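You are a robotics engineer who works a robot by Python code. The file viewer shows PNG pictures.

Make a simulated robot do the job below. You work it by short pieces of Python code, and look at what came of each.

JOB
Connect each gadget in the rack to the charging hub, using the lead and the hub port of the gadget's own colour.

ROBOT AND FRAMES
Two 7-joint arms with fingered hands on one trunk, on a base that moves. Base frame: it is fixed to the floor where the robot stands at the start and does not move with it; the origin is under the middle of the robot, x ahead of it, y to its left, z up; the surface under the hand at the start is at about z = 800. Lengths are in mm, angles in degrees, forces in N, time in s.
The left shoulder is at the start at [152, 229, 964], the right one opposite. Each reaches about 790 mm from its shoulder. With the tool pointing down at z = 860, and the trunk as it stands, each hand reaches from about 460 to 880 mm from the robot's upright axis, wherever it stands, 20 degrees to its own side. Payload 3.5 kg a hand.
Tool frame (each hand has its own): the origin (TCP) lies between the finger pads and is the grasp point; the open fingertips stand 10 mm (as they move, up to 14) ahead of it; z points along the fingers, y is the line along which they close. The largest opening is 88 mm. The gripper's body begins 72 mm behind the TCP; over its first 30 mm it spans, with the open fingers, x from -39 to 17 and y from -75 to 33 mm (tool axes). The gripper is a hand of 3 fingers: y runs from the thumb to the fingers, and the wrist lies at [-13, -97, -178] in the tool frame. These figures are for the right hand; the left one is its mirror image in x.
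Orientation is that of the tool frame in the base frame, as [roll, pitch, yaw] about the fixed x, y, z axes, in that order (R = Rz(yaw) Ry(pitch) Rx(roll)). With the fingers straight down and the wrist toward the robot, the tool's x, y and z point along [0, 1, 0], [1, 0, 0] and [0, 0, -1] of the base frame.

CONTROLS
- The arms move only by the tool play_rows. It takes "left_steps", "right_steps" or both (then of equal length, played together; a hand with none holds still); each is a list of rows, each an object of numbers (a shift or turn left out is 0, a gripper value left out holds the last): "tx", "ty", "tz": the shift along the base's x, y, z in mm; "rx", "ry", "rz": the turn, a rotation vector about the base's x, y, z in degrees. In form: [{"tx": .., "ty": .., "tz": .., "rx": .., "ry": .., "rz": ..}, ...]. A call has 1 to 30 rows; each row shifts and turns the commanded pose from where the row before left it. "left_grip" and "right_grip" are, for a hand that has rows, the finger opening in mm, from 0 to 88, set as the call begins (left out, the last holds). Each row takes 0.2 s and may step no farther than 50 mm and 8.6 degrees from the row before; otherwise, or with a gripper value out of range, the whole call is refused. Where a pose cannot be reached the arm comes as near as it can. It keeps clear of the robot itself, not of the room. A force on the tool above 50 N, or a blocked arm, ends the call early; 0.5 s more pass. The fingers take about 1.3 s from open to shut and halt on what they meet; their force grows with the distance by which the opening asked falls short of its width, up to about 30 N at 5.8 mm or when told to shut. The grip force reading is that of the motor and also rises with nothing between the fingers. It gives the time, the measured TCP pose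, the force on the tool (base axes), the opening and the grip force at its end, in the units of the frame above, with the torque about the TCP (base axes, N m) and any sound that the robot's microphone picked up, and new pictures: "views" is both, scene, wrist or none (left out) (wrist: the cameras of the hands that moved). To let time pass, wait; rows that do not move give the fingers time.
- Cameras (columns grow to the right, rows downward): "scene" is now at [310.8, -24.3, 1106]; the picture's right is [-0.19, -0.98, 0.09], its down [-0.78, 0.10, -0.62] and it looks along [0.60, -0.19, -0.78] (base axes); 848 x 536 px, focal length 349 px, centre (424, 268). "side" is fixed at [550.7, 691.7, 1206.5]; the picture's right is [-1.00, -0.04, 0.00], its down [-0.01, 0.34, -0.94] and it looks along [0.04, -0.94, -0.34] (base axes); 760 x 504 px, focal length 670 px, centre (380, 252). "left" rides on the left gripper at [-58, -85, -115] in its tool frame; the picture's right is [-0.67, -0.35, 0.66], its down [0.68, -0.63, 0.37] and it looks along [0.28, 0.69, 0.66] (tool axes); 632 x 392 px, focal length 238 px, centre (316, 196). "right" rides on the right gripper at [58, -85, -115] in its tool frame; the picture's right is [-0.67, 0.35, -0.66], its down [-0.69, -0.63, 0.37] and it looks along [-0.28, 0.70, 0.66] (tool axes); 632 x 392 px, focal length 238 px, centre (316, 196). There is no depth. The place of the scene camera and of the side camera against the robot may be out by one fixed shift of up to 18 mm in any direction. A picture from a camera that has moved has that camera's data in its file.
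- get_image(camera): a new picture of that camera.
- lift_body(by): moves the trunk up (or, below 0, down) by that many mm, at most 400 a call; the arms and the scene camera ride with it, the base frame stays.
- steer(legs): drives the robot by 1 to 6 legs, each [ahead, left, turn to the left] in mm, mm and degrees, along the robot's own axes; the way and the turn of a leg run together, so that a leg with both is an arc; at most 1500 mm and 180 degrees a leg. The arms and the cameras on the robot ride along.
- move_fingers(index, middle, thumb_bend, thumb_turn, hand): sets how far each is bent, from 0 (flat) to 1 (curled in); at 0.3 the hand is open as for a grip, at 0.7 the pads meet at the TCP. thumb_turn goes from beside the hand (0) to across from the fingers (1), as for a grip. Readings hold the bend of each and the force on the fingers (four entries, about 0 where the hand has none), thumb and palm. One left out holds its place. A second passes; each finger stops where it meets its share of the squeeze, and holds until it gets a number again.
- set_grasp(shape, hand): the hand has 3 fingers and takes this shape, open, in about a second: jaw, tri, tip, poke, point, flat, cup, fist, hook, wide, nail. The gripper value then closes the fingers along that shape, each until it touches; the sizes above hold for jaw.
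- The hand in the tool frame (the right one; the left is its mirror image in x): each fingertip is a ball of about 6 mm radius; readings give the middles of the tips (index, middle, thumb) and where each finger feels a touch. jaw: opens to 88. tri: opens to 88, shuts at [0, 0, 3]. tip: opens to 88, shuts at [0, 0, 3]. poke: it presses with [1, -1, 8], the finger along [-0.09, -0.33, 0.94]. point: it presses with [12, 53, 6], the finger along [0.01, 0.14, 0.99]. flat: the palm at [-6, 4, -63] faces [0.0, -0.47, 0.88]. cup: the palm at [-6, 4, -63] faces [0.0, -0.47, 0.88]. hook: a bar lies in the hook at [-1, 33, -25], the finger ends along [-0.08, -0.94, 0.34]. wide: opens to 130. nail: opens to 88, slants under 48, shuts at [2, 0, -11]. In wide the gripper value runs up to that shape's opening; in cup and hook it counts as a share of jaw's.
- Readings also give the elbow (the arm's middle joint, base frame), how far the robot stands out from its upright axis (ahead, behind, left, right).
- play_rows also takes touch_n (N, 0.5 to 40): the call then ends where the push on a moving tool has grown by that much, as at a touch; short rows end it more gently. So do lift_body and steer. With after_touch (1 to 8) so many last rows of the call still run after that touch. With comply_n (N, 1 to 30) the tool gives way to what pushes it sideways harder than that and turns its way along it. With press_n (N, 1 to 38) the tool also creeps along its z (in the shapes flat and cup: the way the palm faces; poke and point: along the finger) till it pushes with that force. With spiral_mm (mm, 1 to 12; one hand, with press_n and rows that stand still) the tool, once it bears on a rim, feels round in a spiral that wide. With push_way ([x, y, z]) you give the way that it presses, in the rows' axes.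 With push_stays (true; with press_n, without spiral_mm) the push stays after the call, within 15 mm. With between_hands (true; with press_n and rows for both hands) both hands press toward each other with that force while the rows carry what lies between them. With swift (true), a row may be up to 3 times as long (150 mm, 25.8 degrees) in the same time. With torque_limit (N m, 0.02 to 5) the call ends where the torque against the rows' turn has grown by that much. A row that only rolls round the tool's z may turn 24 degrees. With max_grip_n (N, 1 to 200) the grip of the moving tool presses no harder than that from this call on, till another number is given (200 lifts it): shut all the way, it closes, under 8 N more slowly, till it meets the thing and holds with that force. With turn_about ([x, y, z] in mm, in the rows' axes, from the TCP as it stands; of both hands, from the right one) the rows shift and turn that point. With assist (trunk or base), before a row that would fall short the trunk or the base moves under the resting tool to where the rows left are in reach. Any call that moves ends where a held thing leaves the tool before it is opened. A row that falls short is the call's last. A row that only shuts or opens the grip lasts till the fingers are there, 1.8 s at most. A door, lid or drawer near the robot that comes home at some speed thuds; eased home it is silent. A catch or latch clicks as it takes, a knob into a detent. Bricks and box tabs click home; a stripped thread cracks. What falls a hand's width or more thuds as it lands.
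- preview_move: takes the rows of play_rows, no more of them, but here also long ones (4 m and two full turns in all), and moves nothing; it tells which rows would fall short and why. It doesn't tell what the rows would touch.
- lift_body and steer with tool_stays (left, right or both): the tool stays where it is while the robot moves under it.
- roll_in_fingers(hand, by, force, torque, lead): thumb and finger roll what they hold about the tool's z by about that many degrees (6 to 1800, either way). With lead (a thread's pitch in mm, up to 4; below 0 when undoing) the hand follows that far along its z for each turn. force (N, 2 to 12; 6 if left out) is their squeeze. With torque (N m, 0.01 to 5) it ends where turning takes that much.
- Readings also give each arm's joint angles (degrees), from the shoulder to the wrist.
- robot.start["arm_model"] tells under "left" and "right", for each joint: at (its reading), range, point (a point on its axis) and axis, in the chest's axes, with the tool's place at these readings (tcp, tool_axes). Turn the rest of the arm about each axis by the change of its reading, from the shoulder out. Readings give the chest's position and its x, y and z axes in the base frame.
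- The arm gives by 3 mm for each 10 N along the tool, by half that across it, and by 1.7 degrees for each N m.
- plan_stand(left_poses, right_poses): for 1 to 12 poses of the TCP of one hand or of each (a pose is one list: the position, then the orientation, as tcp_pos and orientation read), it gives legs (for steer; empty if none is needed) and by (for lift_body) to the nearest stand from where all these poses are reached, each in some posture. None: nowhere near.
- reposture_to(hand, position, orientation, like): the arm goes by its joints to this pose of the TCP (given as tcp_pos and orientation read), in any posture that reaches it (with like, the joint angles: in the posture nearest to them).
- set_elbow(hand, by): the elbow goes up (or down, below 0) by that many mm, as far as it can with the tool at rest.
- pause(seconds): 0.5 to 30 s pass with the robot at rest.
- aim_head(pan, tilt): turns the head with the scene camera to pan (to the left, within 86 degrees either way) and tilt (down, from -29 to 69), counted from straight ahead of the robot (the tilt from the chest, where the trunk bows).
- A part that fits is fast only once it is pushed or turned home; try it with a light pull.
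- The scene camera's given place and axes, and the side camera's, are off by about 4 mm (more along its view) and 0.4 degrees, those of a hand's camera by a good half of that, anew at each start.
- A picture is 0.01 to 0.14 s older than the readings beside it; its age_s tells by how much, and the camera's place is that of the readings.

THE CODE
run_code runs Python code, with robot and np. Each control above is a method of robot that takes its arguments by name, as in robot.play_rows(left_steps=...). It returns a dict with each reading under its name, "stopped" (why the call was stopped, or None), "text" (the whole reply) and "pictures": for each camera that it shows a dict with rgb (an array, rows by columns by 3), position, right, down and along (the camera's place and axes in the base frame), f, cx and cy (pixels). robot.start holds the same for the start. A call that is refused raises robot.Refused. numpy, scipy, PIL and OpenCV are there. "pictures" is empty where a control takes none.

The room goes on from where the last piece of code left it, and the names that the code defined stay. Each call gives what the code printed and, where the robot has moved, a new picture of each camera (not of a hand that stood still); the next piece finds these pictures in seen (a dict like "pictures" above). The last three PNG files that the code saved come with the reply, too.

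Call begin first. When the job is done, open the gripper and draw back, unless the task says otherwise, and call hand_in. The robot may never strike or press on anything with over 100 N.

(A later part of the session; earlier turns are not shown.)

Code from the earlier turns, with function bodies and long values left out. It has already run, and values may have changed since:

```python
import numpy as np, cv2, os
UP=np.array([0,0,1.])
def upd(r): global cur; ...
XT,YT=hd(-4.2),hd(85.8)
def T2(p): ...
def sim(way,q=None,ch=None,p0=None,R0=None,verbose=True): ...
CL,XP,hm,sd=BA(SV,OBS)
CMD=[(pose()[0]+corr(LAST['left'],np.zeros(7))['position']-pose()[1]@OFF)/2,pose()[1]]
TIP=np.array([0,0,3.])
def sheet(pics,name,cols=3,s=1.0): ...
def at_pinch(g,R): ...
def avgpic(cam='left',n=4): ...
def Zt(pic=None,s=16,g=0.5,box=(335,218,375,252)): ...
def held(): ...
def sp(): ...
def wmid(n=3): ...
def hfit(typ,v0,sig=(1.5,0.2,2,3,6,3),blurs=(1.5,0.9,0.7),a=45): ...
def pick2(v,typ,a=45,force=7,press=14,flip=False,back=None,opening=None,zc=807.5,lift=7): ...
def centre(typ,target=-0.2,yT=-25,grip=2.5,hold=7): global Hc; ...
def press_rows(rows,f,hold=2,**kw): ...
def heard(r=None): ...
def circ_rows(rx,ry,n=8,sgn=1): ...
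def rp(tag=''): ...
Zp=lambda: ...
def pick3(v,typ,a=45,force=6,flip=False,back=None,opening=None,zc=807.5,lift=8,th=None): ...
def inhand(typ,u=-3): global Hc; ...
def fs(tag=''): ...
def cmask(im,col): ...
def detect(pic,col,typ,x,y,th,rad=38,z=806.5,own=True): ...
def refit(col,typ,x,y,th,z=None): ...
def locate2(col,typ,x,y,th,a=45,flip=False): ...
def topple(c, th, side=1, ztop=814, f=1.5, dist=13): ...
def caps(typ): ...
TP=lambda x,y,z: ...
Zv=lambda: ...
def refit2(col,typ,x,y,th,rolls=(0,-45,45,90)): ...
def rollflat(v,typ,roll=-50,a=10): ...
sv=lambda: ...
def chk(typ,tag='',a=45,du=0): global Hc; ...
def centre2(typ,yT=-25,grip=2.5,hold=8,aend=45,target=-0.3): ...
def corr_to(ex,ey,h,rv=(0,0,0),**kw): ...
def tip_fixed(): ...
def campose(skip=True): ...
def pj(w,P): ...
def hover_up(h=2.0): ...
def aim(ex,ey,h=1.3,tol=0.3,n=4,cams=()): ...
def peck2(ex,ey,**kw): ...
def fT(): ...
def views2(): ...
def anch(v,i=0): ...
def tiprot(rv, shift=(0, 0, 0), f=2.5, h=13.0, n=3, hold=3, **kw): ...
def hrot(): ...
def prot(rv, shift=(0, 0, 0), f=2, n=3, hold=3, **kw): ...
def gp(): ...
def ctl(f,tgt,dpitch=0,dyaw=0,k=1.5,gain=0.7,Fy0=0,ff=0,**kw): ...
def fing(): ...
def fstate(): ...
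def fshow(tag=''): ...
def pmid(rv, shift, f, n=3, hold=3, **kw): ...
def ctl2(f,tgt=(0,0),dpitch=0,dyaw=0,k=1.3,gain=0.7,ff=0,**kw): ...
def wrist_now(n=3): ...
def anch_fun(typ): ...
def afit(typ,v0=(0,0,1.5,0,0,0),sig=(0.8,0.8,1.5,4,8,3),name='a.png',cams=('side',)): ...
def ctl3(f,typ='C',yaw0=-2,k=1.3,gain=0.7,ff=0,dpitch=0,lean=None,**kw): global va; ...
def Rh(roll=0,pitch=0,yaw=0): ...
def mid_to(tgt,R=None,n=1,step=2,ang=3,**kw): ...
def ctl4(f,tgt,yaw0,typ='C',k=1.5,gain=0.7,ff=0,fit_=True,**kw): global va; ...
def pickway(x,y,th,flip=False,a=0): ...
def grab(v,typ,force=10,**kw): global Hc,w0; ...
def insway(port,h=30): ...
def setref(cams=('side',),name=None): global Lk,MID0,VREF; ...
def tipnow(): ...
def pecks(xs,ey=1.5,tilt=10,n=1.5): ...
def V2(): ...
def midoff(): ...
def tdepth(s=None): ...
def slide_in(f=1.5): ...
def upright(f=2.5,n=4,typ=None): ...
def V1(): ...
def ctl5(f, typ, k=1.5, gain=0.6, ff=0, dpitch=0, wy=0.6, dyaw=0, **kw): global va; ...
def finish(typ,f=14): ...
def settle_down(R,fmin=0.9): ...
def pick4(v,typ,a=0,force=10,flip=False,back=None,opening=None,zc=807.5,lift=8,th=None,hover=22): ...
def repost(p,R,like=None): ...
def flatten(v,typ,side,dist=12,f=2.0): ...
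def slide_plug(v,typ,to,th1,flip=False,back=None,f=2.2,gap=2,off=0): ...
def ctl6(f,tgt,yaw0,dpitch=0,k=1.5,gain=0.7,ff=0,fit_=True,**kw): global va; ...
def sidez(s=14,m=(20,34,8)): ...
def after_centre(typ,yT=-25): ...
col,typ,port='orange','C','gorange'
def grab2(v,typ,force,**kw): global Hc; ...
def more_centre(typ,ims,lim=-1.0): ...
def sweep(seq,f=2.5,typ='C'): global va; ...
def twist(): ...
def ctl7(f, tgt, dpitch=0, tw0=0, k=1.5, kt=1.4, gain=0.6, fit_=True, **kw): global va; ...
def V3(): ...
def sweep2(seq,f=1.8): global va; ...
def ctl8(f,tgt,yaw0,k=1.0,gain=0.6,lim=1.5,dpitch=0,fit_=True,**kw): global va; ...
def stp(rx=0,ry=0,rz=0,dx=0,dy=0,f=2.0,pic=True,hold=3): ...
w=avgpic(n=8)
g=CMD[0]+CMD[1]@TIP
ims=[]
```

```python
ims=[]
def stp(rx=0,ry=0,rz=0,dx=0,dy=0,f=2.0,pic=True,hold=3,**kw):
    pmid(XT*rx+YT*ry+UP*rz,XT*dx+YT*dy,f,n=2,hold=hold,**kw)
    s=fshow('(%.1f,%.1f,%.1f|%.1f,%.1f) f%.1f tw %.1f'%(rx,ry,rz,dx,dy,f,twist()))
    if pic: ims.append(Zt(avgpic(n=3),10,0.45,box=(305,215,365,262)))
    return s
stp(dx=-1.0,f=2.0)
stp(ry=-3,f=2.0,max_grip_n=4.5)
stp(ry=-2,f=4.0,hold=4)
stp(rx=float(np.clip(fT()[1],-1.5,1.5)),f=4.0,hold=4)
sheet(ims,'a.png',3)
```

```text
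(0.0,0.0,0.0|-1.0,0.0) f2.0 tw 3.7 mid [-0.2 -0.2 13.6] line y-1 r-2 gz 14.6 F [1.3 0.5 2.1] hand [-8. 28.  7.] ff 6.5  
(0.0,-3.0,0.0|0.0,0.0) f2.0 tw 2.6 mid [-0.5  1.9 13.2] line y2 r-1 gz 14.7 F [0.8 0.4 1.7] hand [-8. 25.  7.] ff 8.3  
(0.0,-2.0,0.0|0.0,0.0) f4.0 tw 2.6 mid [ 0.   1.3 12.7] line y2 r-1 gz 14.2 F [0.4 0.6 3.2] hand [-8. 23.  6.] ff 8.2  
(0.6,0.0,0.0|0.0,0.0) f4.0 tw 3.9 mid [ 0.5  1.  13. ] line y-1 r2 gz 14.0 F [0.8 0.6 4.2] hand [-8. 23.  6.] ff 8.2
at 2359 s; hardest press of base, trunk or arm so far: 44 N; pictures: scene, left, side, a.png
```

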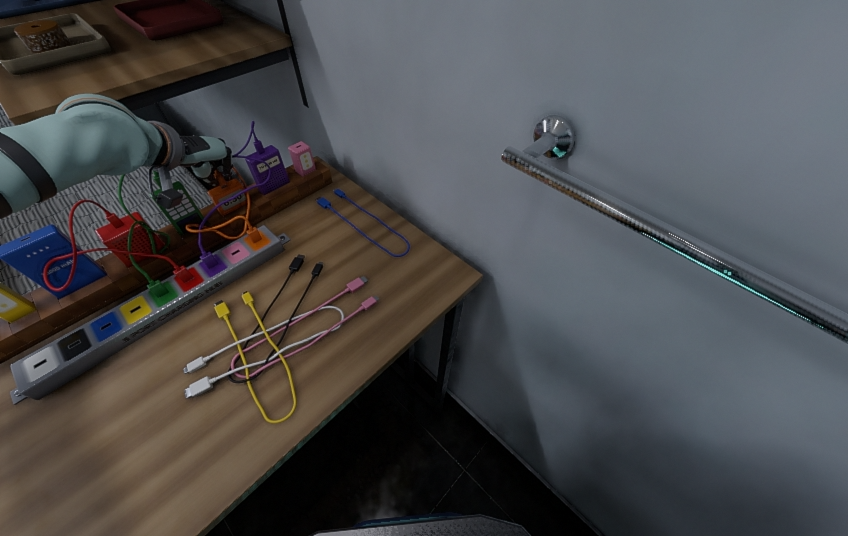

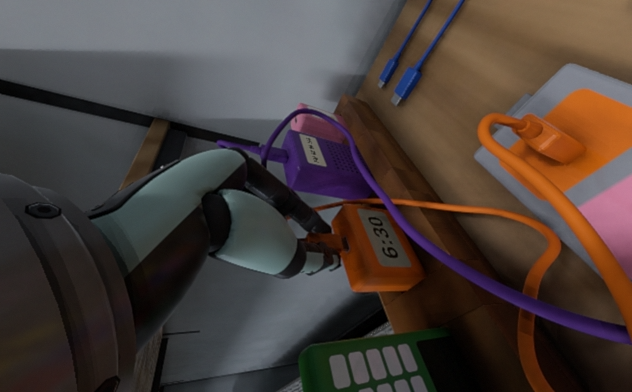

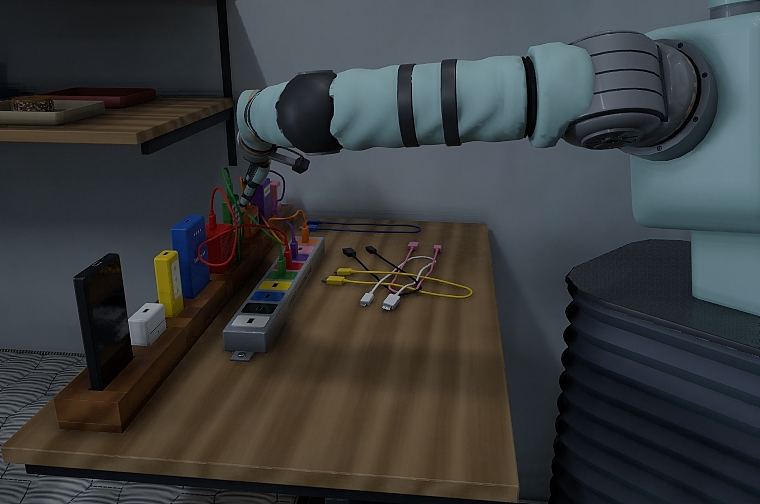

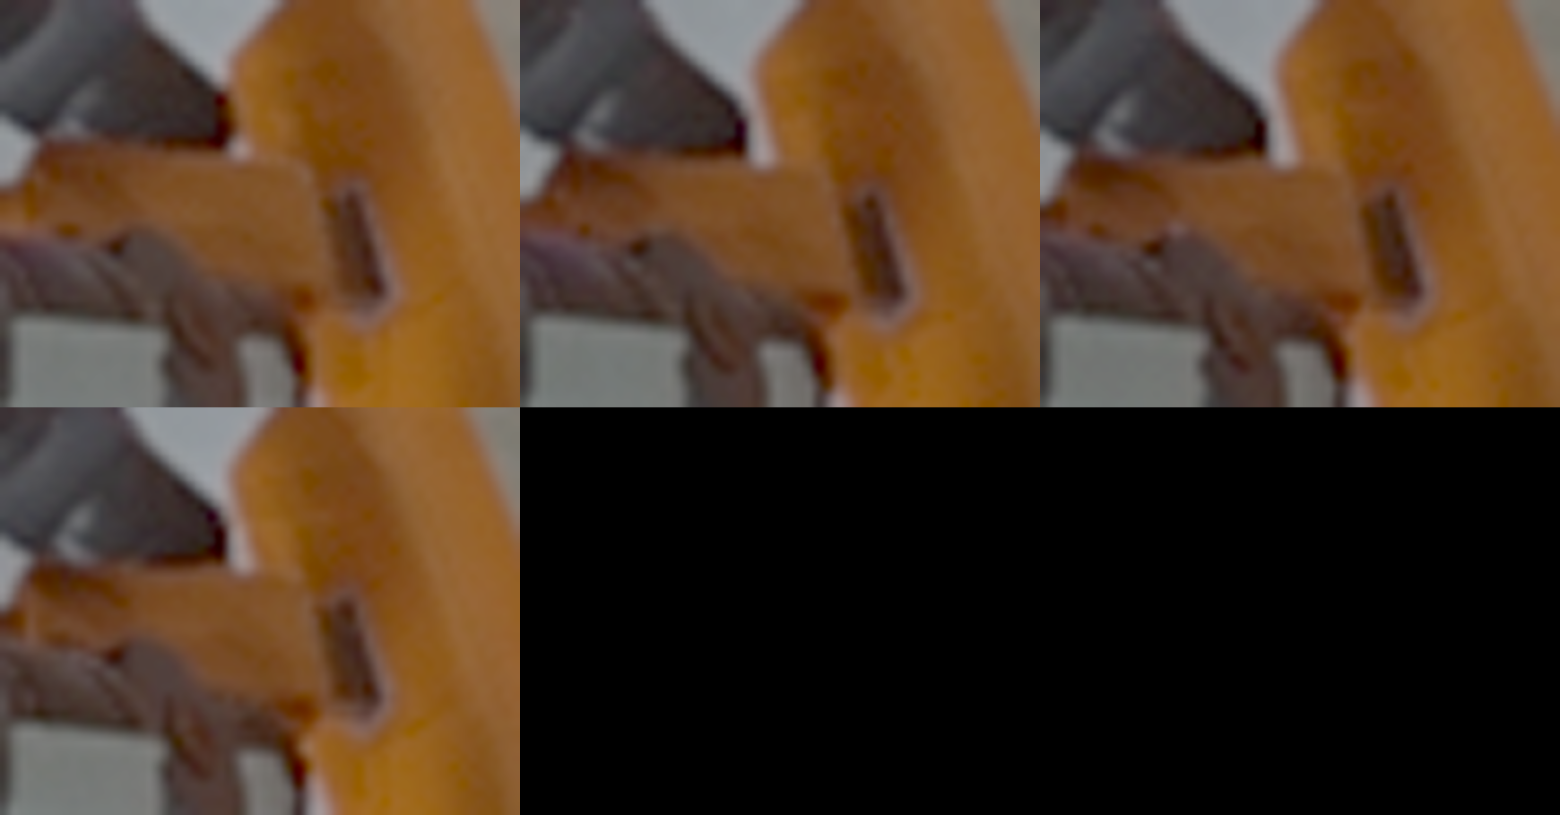

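```python
ims=[]
stp(dx=-1.0,f=2.0,max_grip_n=2.5)
stp(dx=-1.0,f=2.0)
stp(dx=-0.6,f=2.0,hold=5)
stp(ry=-2,f=2.0,hold=5)
va=afit('C',v0=(-1.5,0.8,1.5,0,0,0),sig=(0.8,0.8,1.5,5,8,4),name=None)
sheet(ims+sidez(10),'a.png',3)
```

```text
(0.0,0.0,0.0|-1.0,0.0) f2.0 tw 4.8 mid [-2.1  1.  12.4] line y-3 r2 gz 14.1 F [ 0.9 -0.1  2.3] hand [-8. 23.  6.] ff 6.9  
(0.0,0.0,0.0|-1.0,0.0) f2.0 tw 4.8 mid [-3.2  0.7 12.5] line y-3 r2 gz 14.1 F [1.  0.2 2.3] hand [-8. 23.  6.] ff 6.7  
(0.0,0.0,0.0|-0.6,0.0) f2.0 tw 4.8 mid [-3.4  0.6 12.4] line y-3 r2 gz 14.1 F [ 1.2 -0.2  2. ] hand [-8. 23.  6.] ff 6.7  
(0.0,-2.0,0.0|0.0,0.0) f2.0 tw 4.8 mid [-3.3  1.5 13.4] line y-3 r3 gz 15.0 F [0.6 0.6 2. ] hand [-8. 21.  6.] ff 6.5  
afit port [-2.1  1.4] depth 1.5 tilt [-1.1 -4.7 -0.9] sd [0.2 0.2 0.2 0.8 1.  1.6]
at 2365 s; hardest press of base, trunk or arm so far: 44 N; pictures: scene, side, a.png
```

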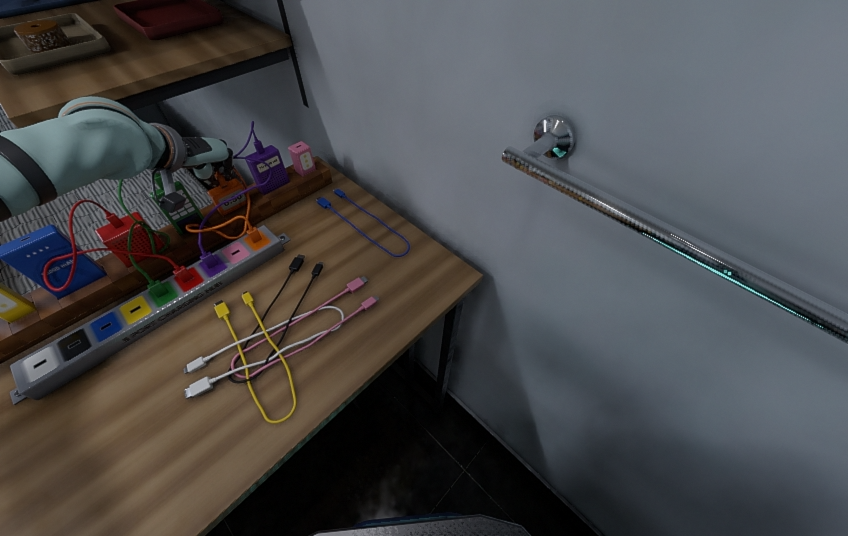

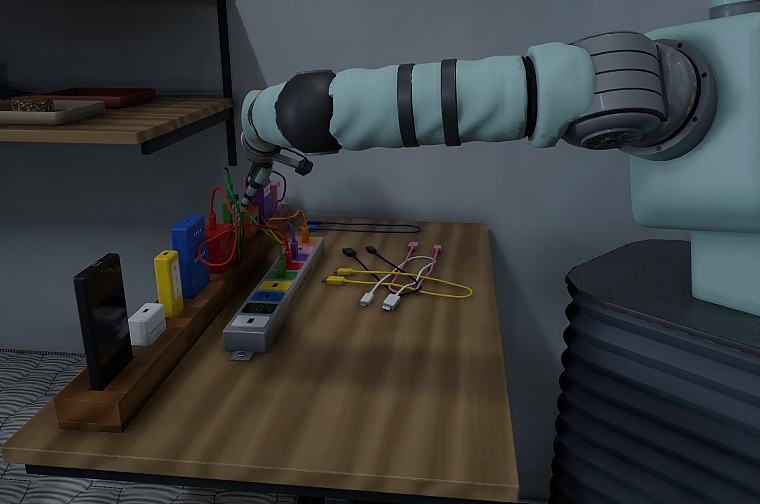

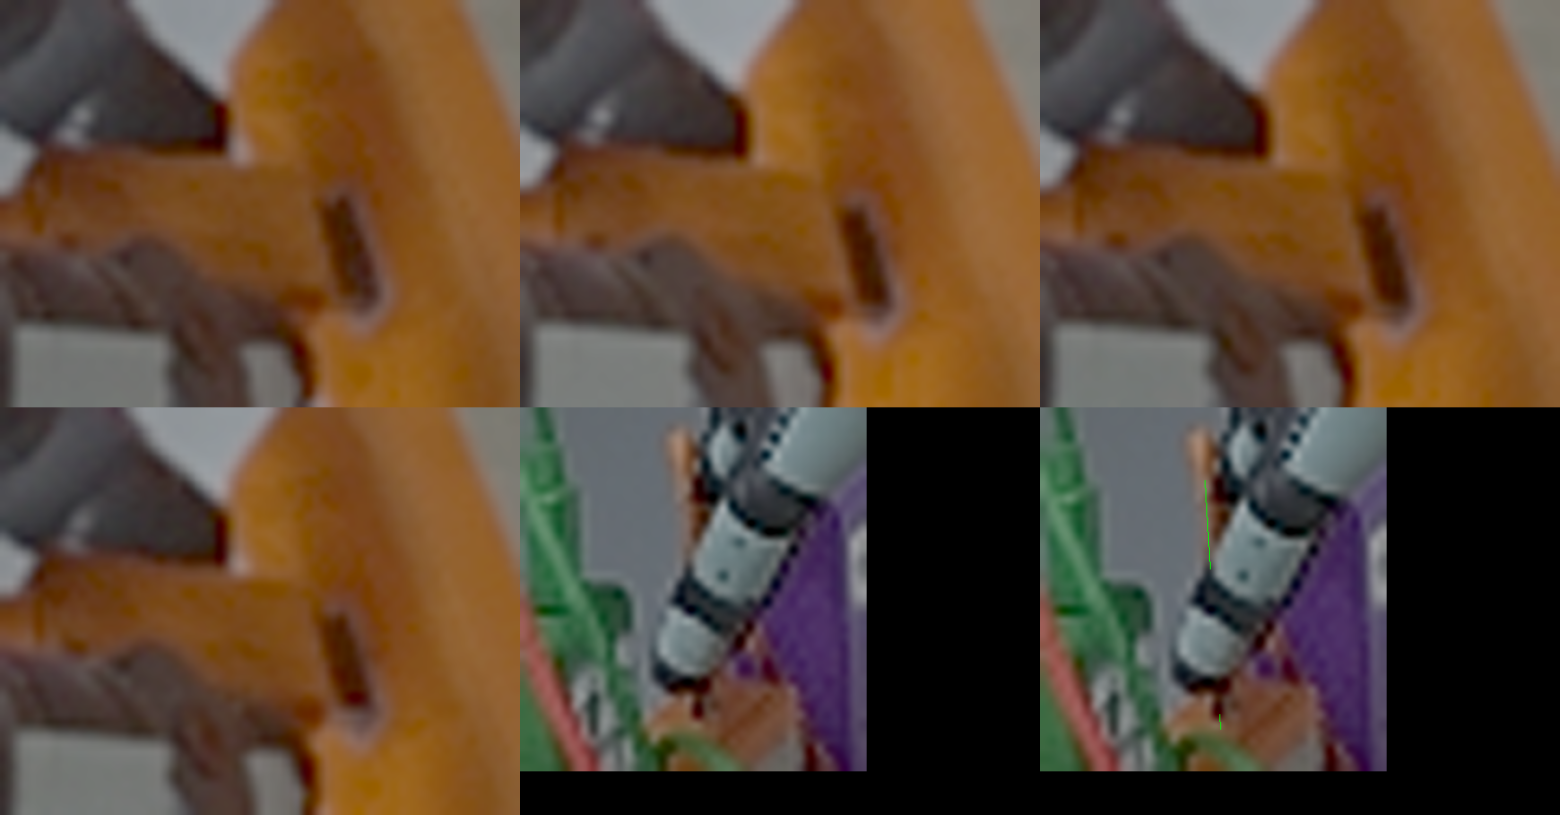

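```python
ims=[]
stp(dx=1.0,f=2.0,hold=4)
stp(rz=2,f=3.0,hold=4)
stp(rx=float(np.clip(fT()[1],-1.5,1.5)),f=4.5,hold=4,max_grip_n=4.5)
stp(rx=float(np.clip(fT()[1],-1.5,1.5)),f=6,hold=4)
va=afit('C',v0=(-1.5,0.8,1.5,0,0,0),sig=(0.8,0.8,1.5,5,8,4),name=None)
sheet(ims+sidez(10),'a.png',3)
```

```text
(0.0,0.0,0.0|1.0,0.0) f2.0 tw 4.8 mid [-2.8  2.  13.4] line y-3 r3 gz 15.0 F [ 0.7 -0.3  1.9] hand [-8. 21.  6.] ff 6.8  
(0.0,0.0,2.0|0.0,0.0) f3.0 tw 4.8 mid [-3.7  1.5 13.2] line y-1 r3 gz 14.8 F [ 0.5 -0.2  3. ] hand [-8. 21.  8.] ff 6.9  
(-0.2,0.0,0.0|0.0,0.0) f4.5 tw 4.8 mid [-3.1  2.1 12.9] line y-1 r3 gz 14.5 F [ 0.3 -0.2  4.2] hand [-8. 21.  8.] ff 8.9  
(-0.2,0.0,0.0|0.0,0.0) f6.0 tw 5.8 mid [-3.   1.1 11.6] line y-4 r4 gz 12.9 F [-0.1  0.5  5.4] hand [-8. 21.  8.] ff 8.6  
afit port [-3.3  1.8] depth 2.1 tilt [ 0.3 -0.2  1.3] sd [0.2 0.2 0.2 0.9 1.1 2.3]
at 2371 s; hardest press of base, trunk or arm so far: 44 N; pictures: scene, side, a.png
```

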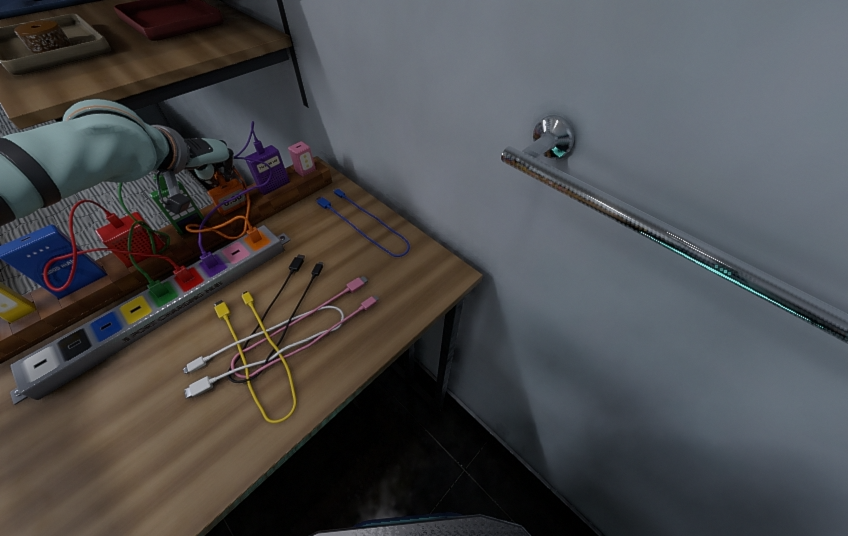

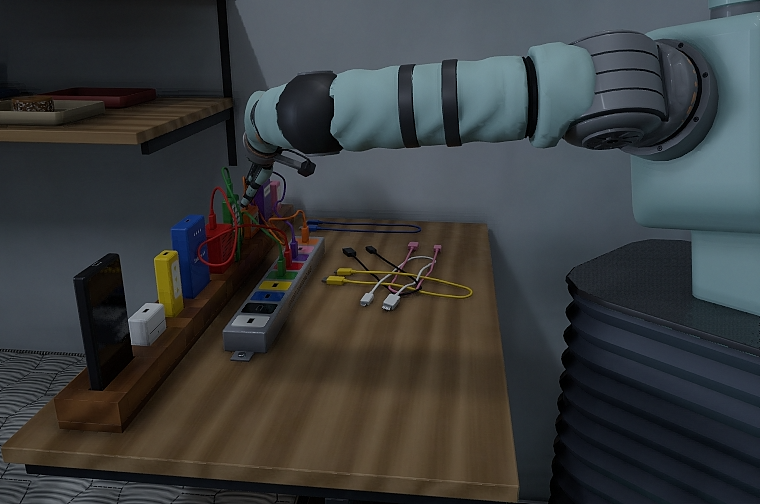

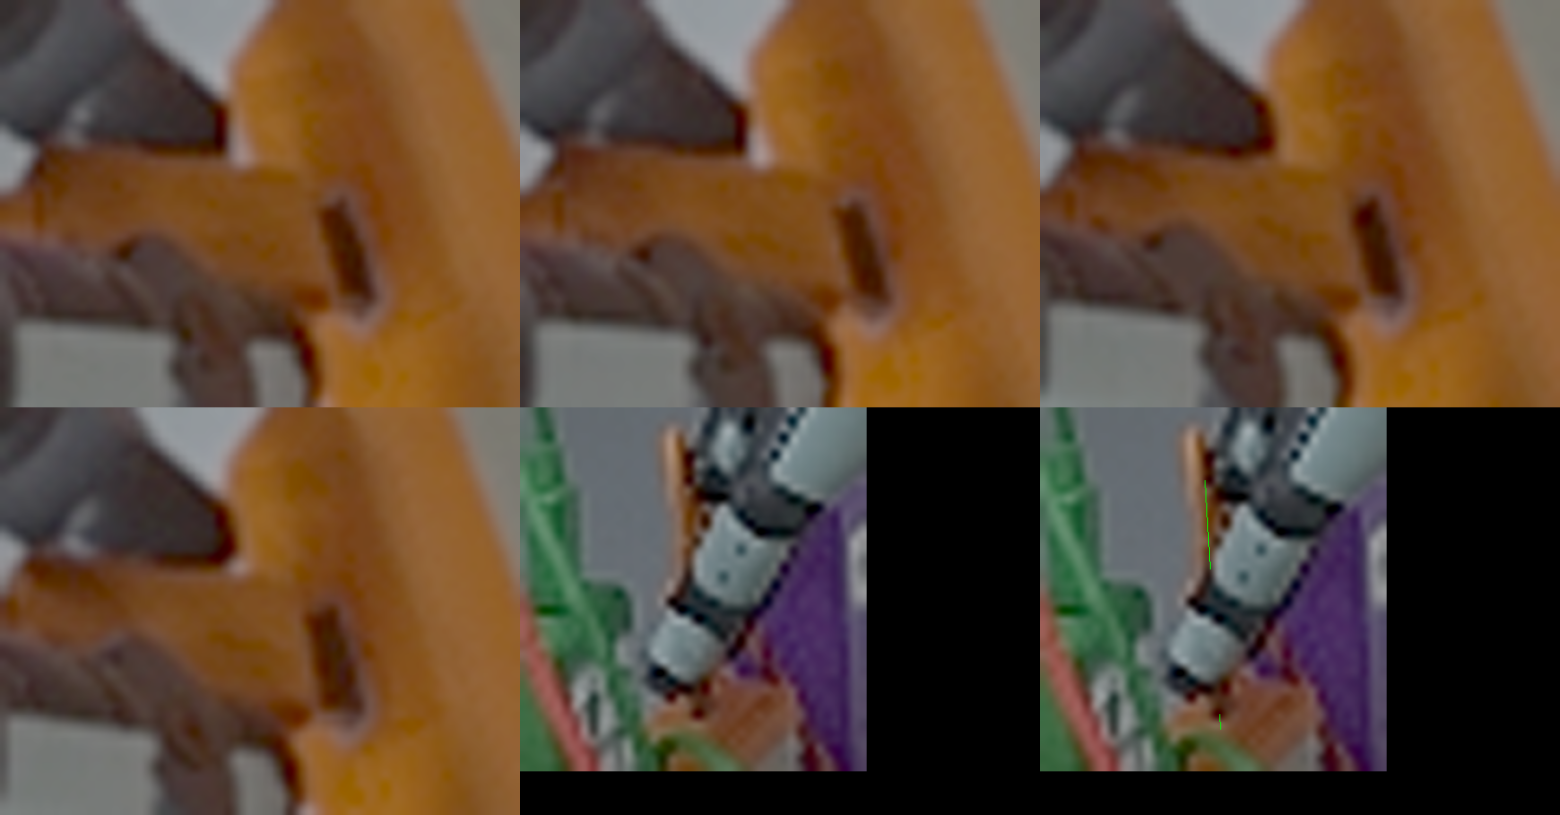

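```python
ims=[]
stp(f=1.2,hold=4,max_grip_n=2.5)
for i in range(5):
    stp(dx=1.0,f=1.2,hold=3)
    va=afit('C',v0=(-1.5,1,2,0,va[4]*0.8,0),sig=(1.0,0.8,1.5,5,10,4),name=None)
    if fT()[0]<-1.6: break
sheet(ims,'a.png',3);sheet(sidez(12),'b.png',2)
```

```text
(0.0,0.0,0.0|0.0,0.0) f1.2 tw 4.7 mid [-3.   0.9 12.2] line y-2 r-0 gz 14.3 F [0.4 0.  2.8] hand [-8. 21.  8.] ff 6.9  
(0.0,0.0,0.0|1.0,0.0) f1.2 tw 4.7 mid [-1.7  1.3 12.3] line y-2 r-0 gz 14.4 F [-0.1  0.2  1.3] hand [-8. 21.  8.] ff 7.2  
afit port [-2.4  1.5] depth 1.7 tilt [-2.6 -1.8  0.9] sd [0.2 0.2 0.2 0.8 0.9 1.6]
(0.0,0.0,0.0|1.0,0.0) f1.2 tw 4.7 mid [-1.6  2.4 13. ] line y-2 r-0 gz 15.1 F [-0.3  0.4  1.4] hand [-8. 21.  8.] ff 7.0  
afit port [-1.8  1.8] depth 1.5 tilt [-3.6 -2.8 -0.5] sd [0.2 0.2 0.2 0.7 0.9 1.7]
(0.0,0.0,0.0|1.0,0.0) f1.2 tw 4.7 mid [-0.2  1.7 13. ] line y-2 r-0 gz 15.1 F [-0.3  0.3  1. ] hand [-8. 21.  8.] ff 7.0  
afit port [-0.4  1.7] depth 1.1 tilt [-4.4 -3.9  0.5] sd [0.2 0.2 0.2 0.7 0.9 1.5]
(0.0,0.0,0.0|1.0,0.0) f1.2 tw 4.7 mid [ 0.5  1.6 13.1] line y-2 r-0 gz 15.2 F [-0.2  0.3  1.5] hand [-8. 21.  8.] ff 7.0  
afit port [0.3 1.4] depth 1.2 tilt [-4.6 -3.6 -0.1] sd [0.2 0.2 0.2 0.6 0.7 1.5]
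(0.0,0.0,0.0|1.0,0.0) f1.2 tw 4.7 mid [ 2.8  2.5 12.7] line y-2 r-0 gz 14.8 F [-0.2  0.2  1. ] hand [-8. 21.  8.] ff 7.3  
afit port [2.  1.7] depth 1.3 tilt [-2.9 -7.9  8.2] sd [0.2 0.2 0.4 1.  1.3 1.6]
at 2379 s; hardest press of base, trunk or arm so far: 44 N; pictures: scene, left, side, a.png, b.png
```

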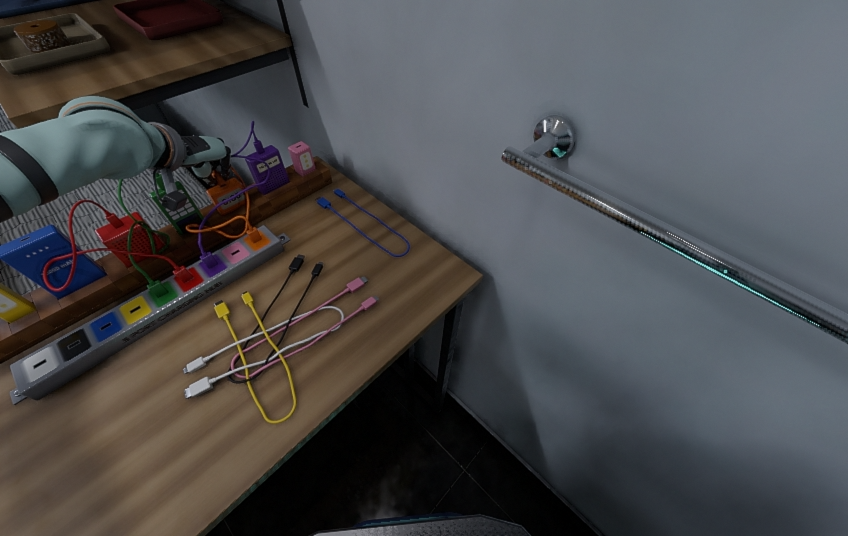

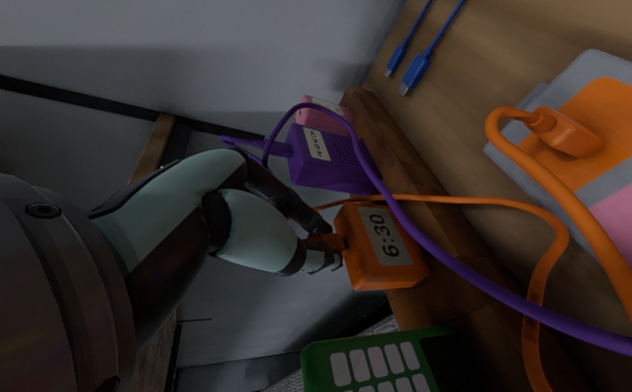

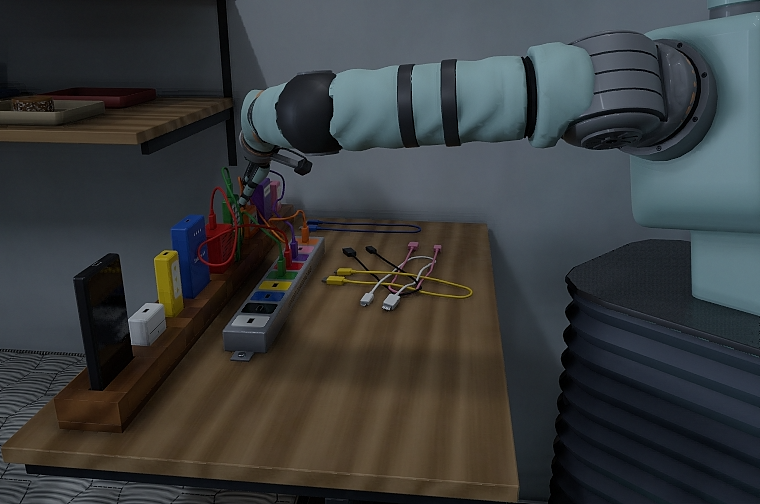

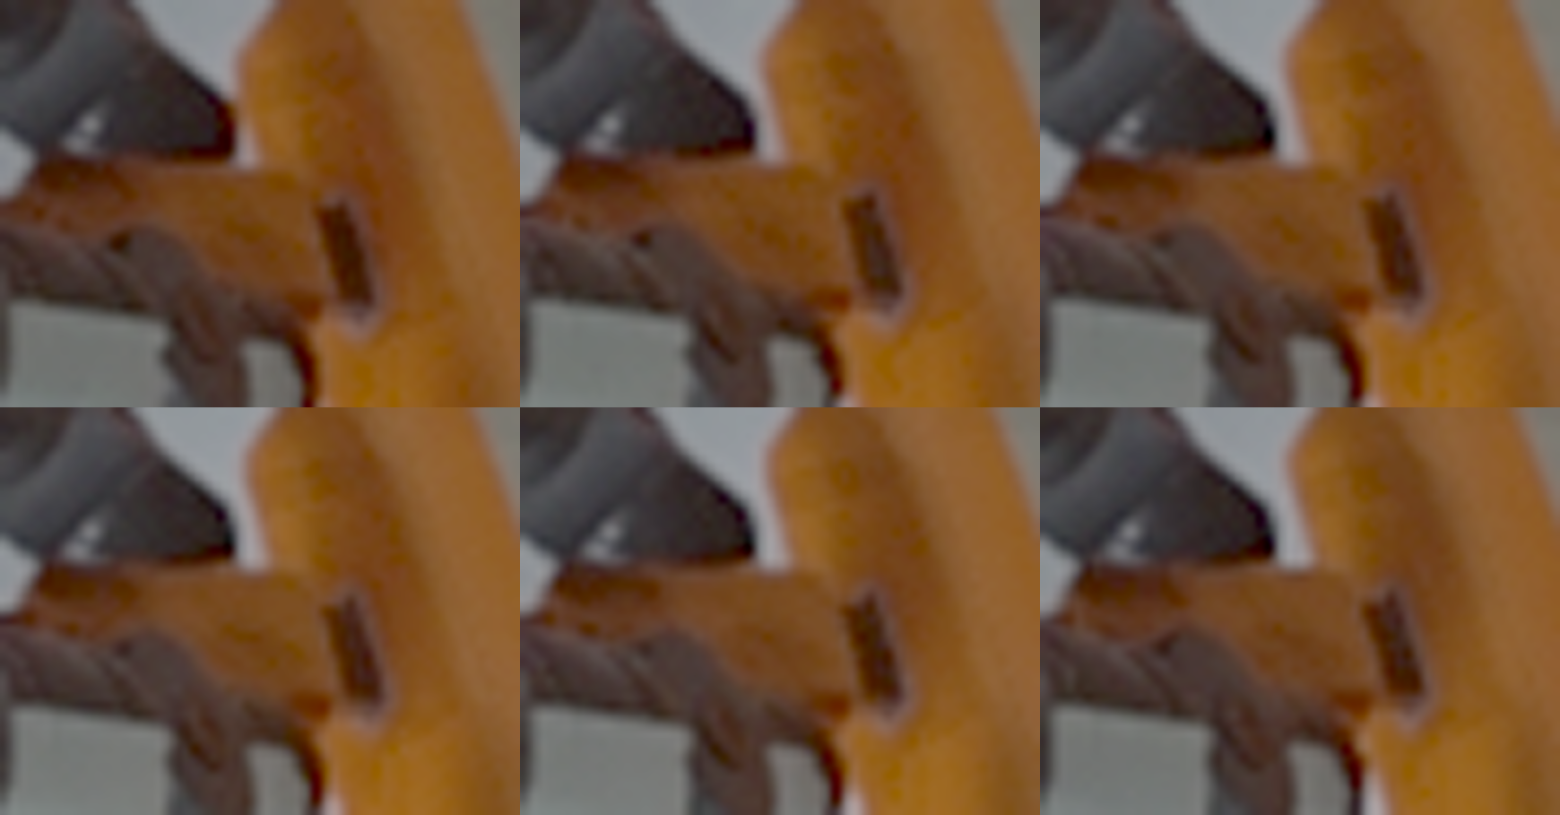

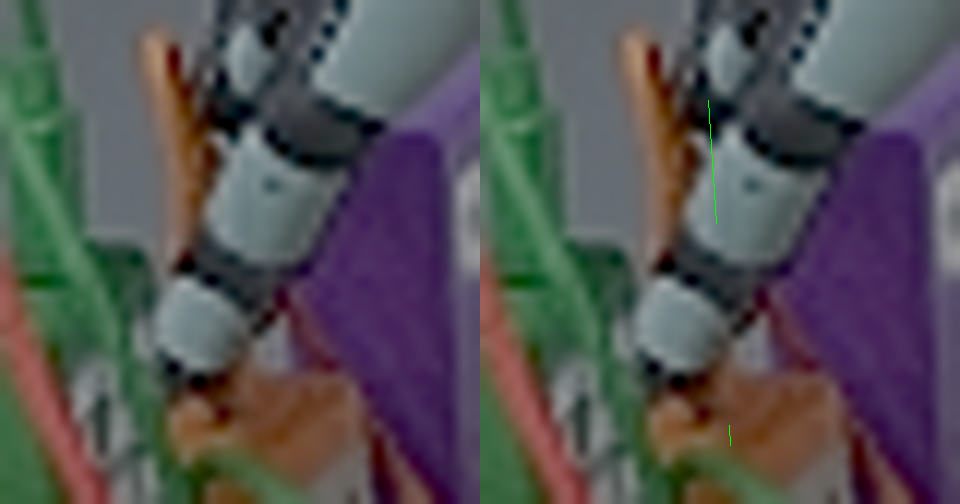

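```python
ims=[]
stp(dx=-2.0,f=1.5,pic=False);stp(dx=-2.0,f=1.5,pic=False);stp(dx=-0.7,dy=-0.5,f=2.5)
def untwist(d,f=2.5,**kw):
    z=T2(CMD[1][:,2])*d
    return stp(rx=z[0],ry=z[1],rz=z[2],f=f,**kw)
for i in range(4):
    untwist(3)
    if twist()<1: break
va=afit('C',v0=(-2,1,2,0,0,0),sig=(1.0,0.8,1.5,5,10,4),name=None)
sheet(ims,'a.png',3)
```

```text
(0.0,0.0,0.0|-2.0,0.0) f1.5 tw 4.7 mid [ 0.5  1.7 13.1] line y-2 r-0 gz 15.2 F [ 0.1 -0.1  1.3] hand [-8. 21.  8.] ff 7.3  
(0.0,0.0,0.0|-2.0,0.0) f1.5 tw 4.7 mid [-1.4  1.6 12.1] line y-2 r-0 gz 14.2 F [0.1 0.1 1.8] hand [-8. 21.  8.] ff 7.1  
(0.0,0.0,0.0|-0.7,-0.5) f2.5 tw 4.7 mid [-2.5  1.5 11.6] line y-2 r-0 gz 13.7 F [0.  0.8 2.1] hand [-8. 21.  8.] ff 6.9  
(1.2,-0.1,-2.7|0.0,0.0) f2.5 tw 4.7 mid [-2.5  1.3 12.3] line y-5 r1 gz 14.3 F [0.6 0.  2.6] hand [-7. 21.  6.] ff 7.2  
(1.2,-0.1,-2.7|0.0,0.0) f2.5 tw 4.7 mid [-1.6  0.8 12.1] line y-7 r2 gz 14.1 F [0.  0.  2.3] hand [-5. 21.  3.] ff 7.2  
(1.2,-0.1,-2.7|0.0,0.0) f2.5 tw 4.7 mid [-1.5  0.6 12.2] line y-10 r3 gz 14.2 F [ 0.2 -0.1  2.4] hand [-3. 20.  1.] ff 7.2  
(1.2,-0.1,-2.7|0.0,0.0) f2.5 tw 3.3 mid [-2.5  1.5 12.6] line y-9 r6 gz 14.5 F [ 0.4 -0.5  2.4] hand [-2. 20. -2.] ff 7.3  
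afit port [-1.9  1.6] depth 1.5 tilt [-2.8 -1.9 -0.8] sd [0.2 0.2 0.4 1.3 1.4 1.7]
at 2387 s; hardest press of base, trunk or arm so far: 44 N; pictures: scene, left, side, a.png
```

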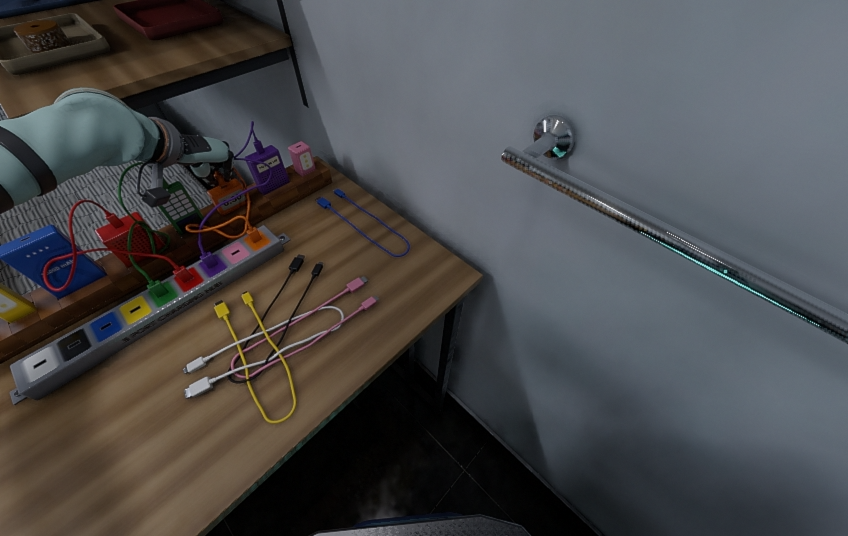

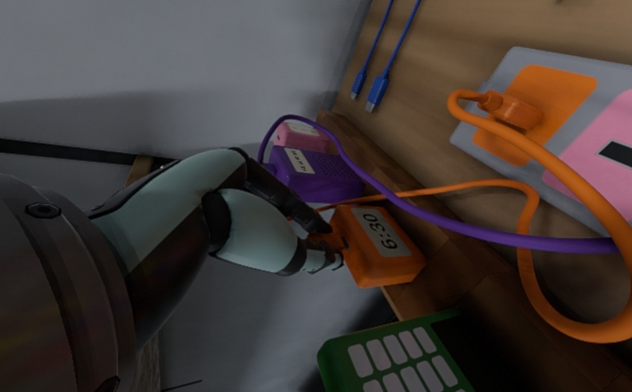

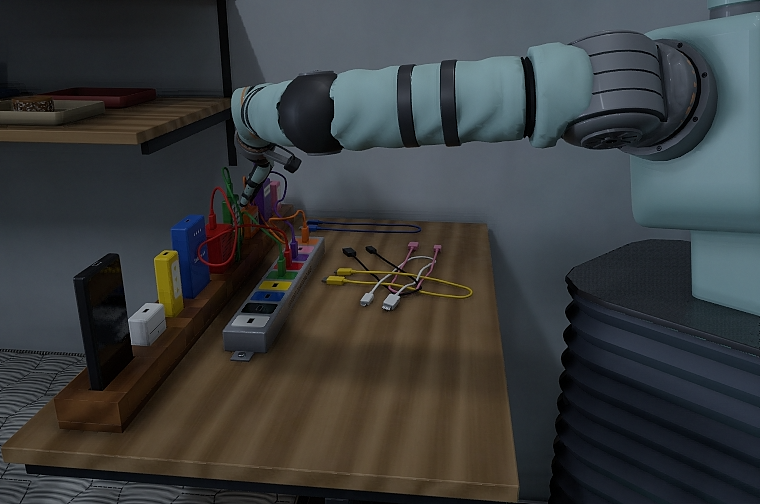

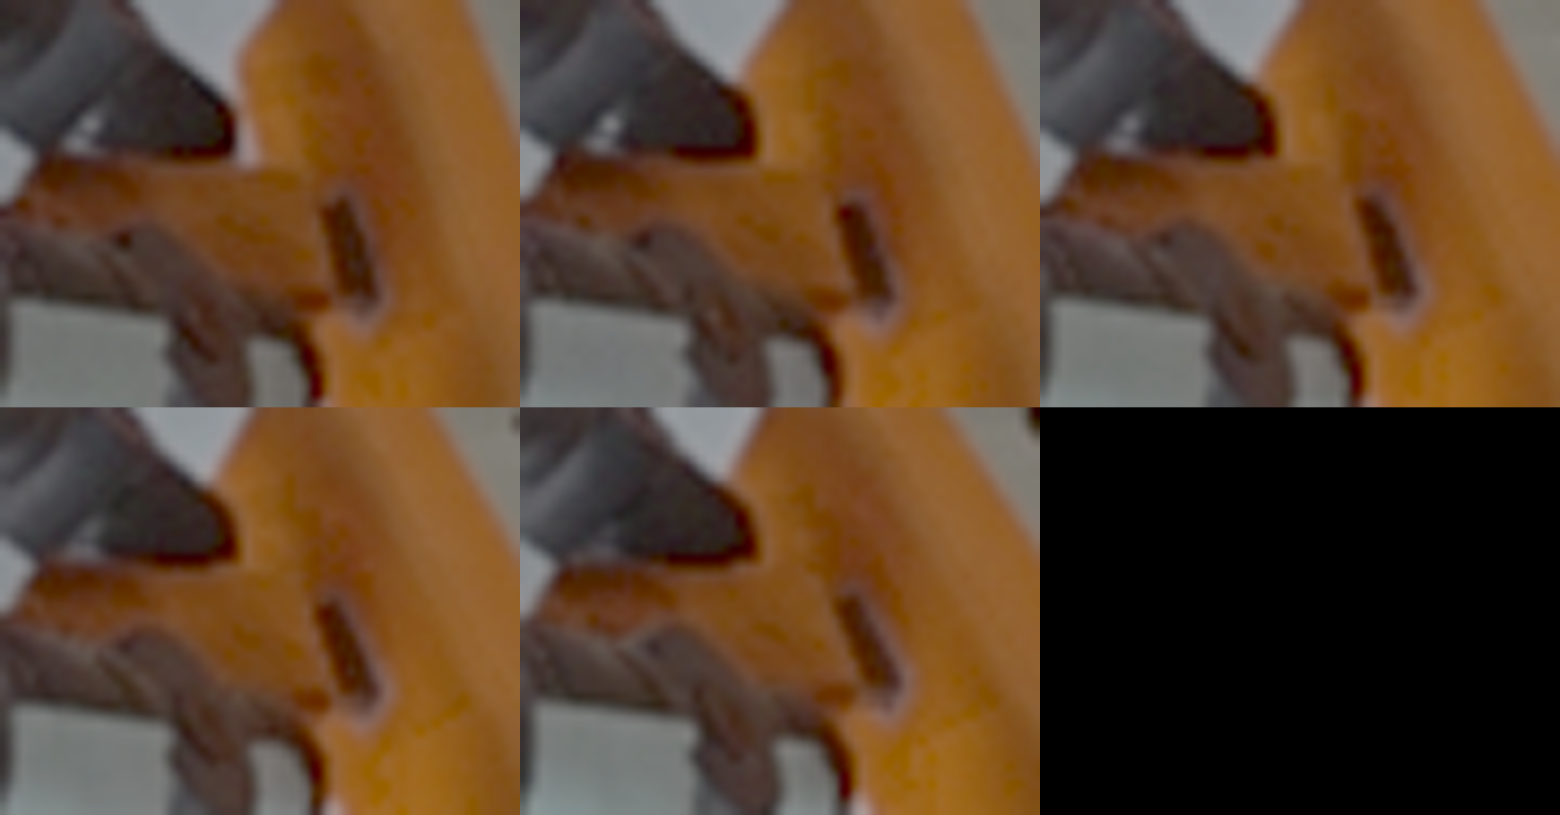

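```python
ims=[]
for i in range(3):
    untwist(2.5)
    print(np.array(cur['left_fingertips'])[[0,2]].tolist(),cur['left_touch'],cur['left_bend'])
    if twist()<1.2: break
va=afit('C',v0=(-2,1,2,0,0,0),sig=(1.0,0.8,1.5,5,10,6),name='b.png')
sheet(ims,'a.png',3)
```

```text
(1.0,-0.1,-2.3|0.0,0.0) f2.5 tw 3.3 mid [-2.7  0.7 12.7] line y-11 r7 gz 14.6 F [ 0.9 -0.2  2.9] hand [-0. 20. -4.] ff 7.2  
[[-1.8, 9.1, 5.6], [1.5, -10.6, 4.3]] [[-1.3, 5.6, 5.0], None, [2.0, -7.5, 4.3]] [0.62, 0.96, 0.7, 1.0]
(1.0,-0.1,-2.3|0.0,0.0) f2.5 tw 2.5 mid [-2.7  0.6 12.7] line y-10 r8 gz 14.6 F [ 0.8 -0.3  1.8] hand [ 1. 20. -6.] ff 7.0  
[[-1.8, 9.1, 5.6], [0.7, -10.4, 3.9]] [[-0.8, 6.3, 4.9], None, [0.9, -6.6, 5.3]] [0.62, 0.96, 0.7, 1.0]
(1.0,-0.1,-2.3|0.0,0.0) f2.5 tw 2.5 mid [-2.8  0.3 12.7] line y-13 r9 gz 14.5 F [ 1.  -0.1  2.8] hand [ 3. 20. -8.] ff 7.3  
[[-1.8, 9.1, 5.6], [0.7, -10.4, 3.9]] [[-1.1, 6.0, 4.4], None, [1.5, -7.2, 4.4]] [0.62, 0.96, 0.7, 1.0]
afit port [-1.6  0.9] depth 1.3 tilt [-4.1 -5.1  0.2] sd [0.2 0.2 0.4 1.3 1.1 1.4]
at 2391 s; hardest press of base, trunk or arm so far: 44 N; pictures: scene, left, side, b.png, a.png
```

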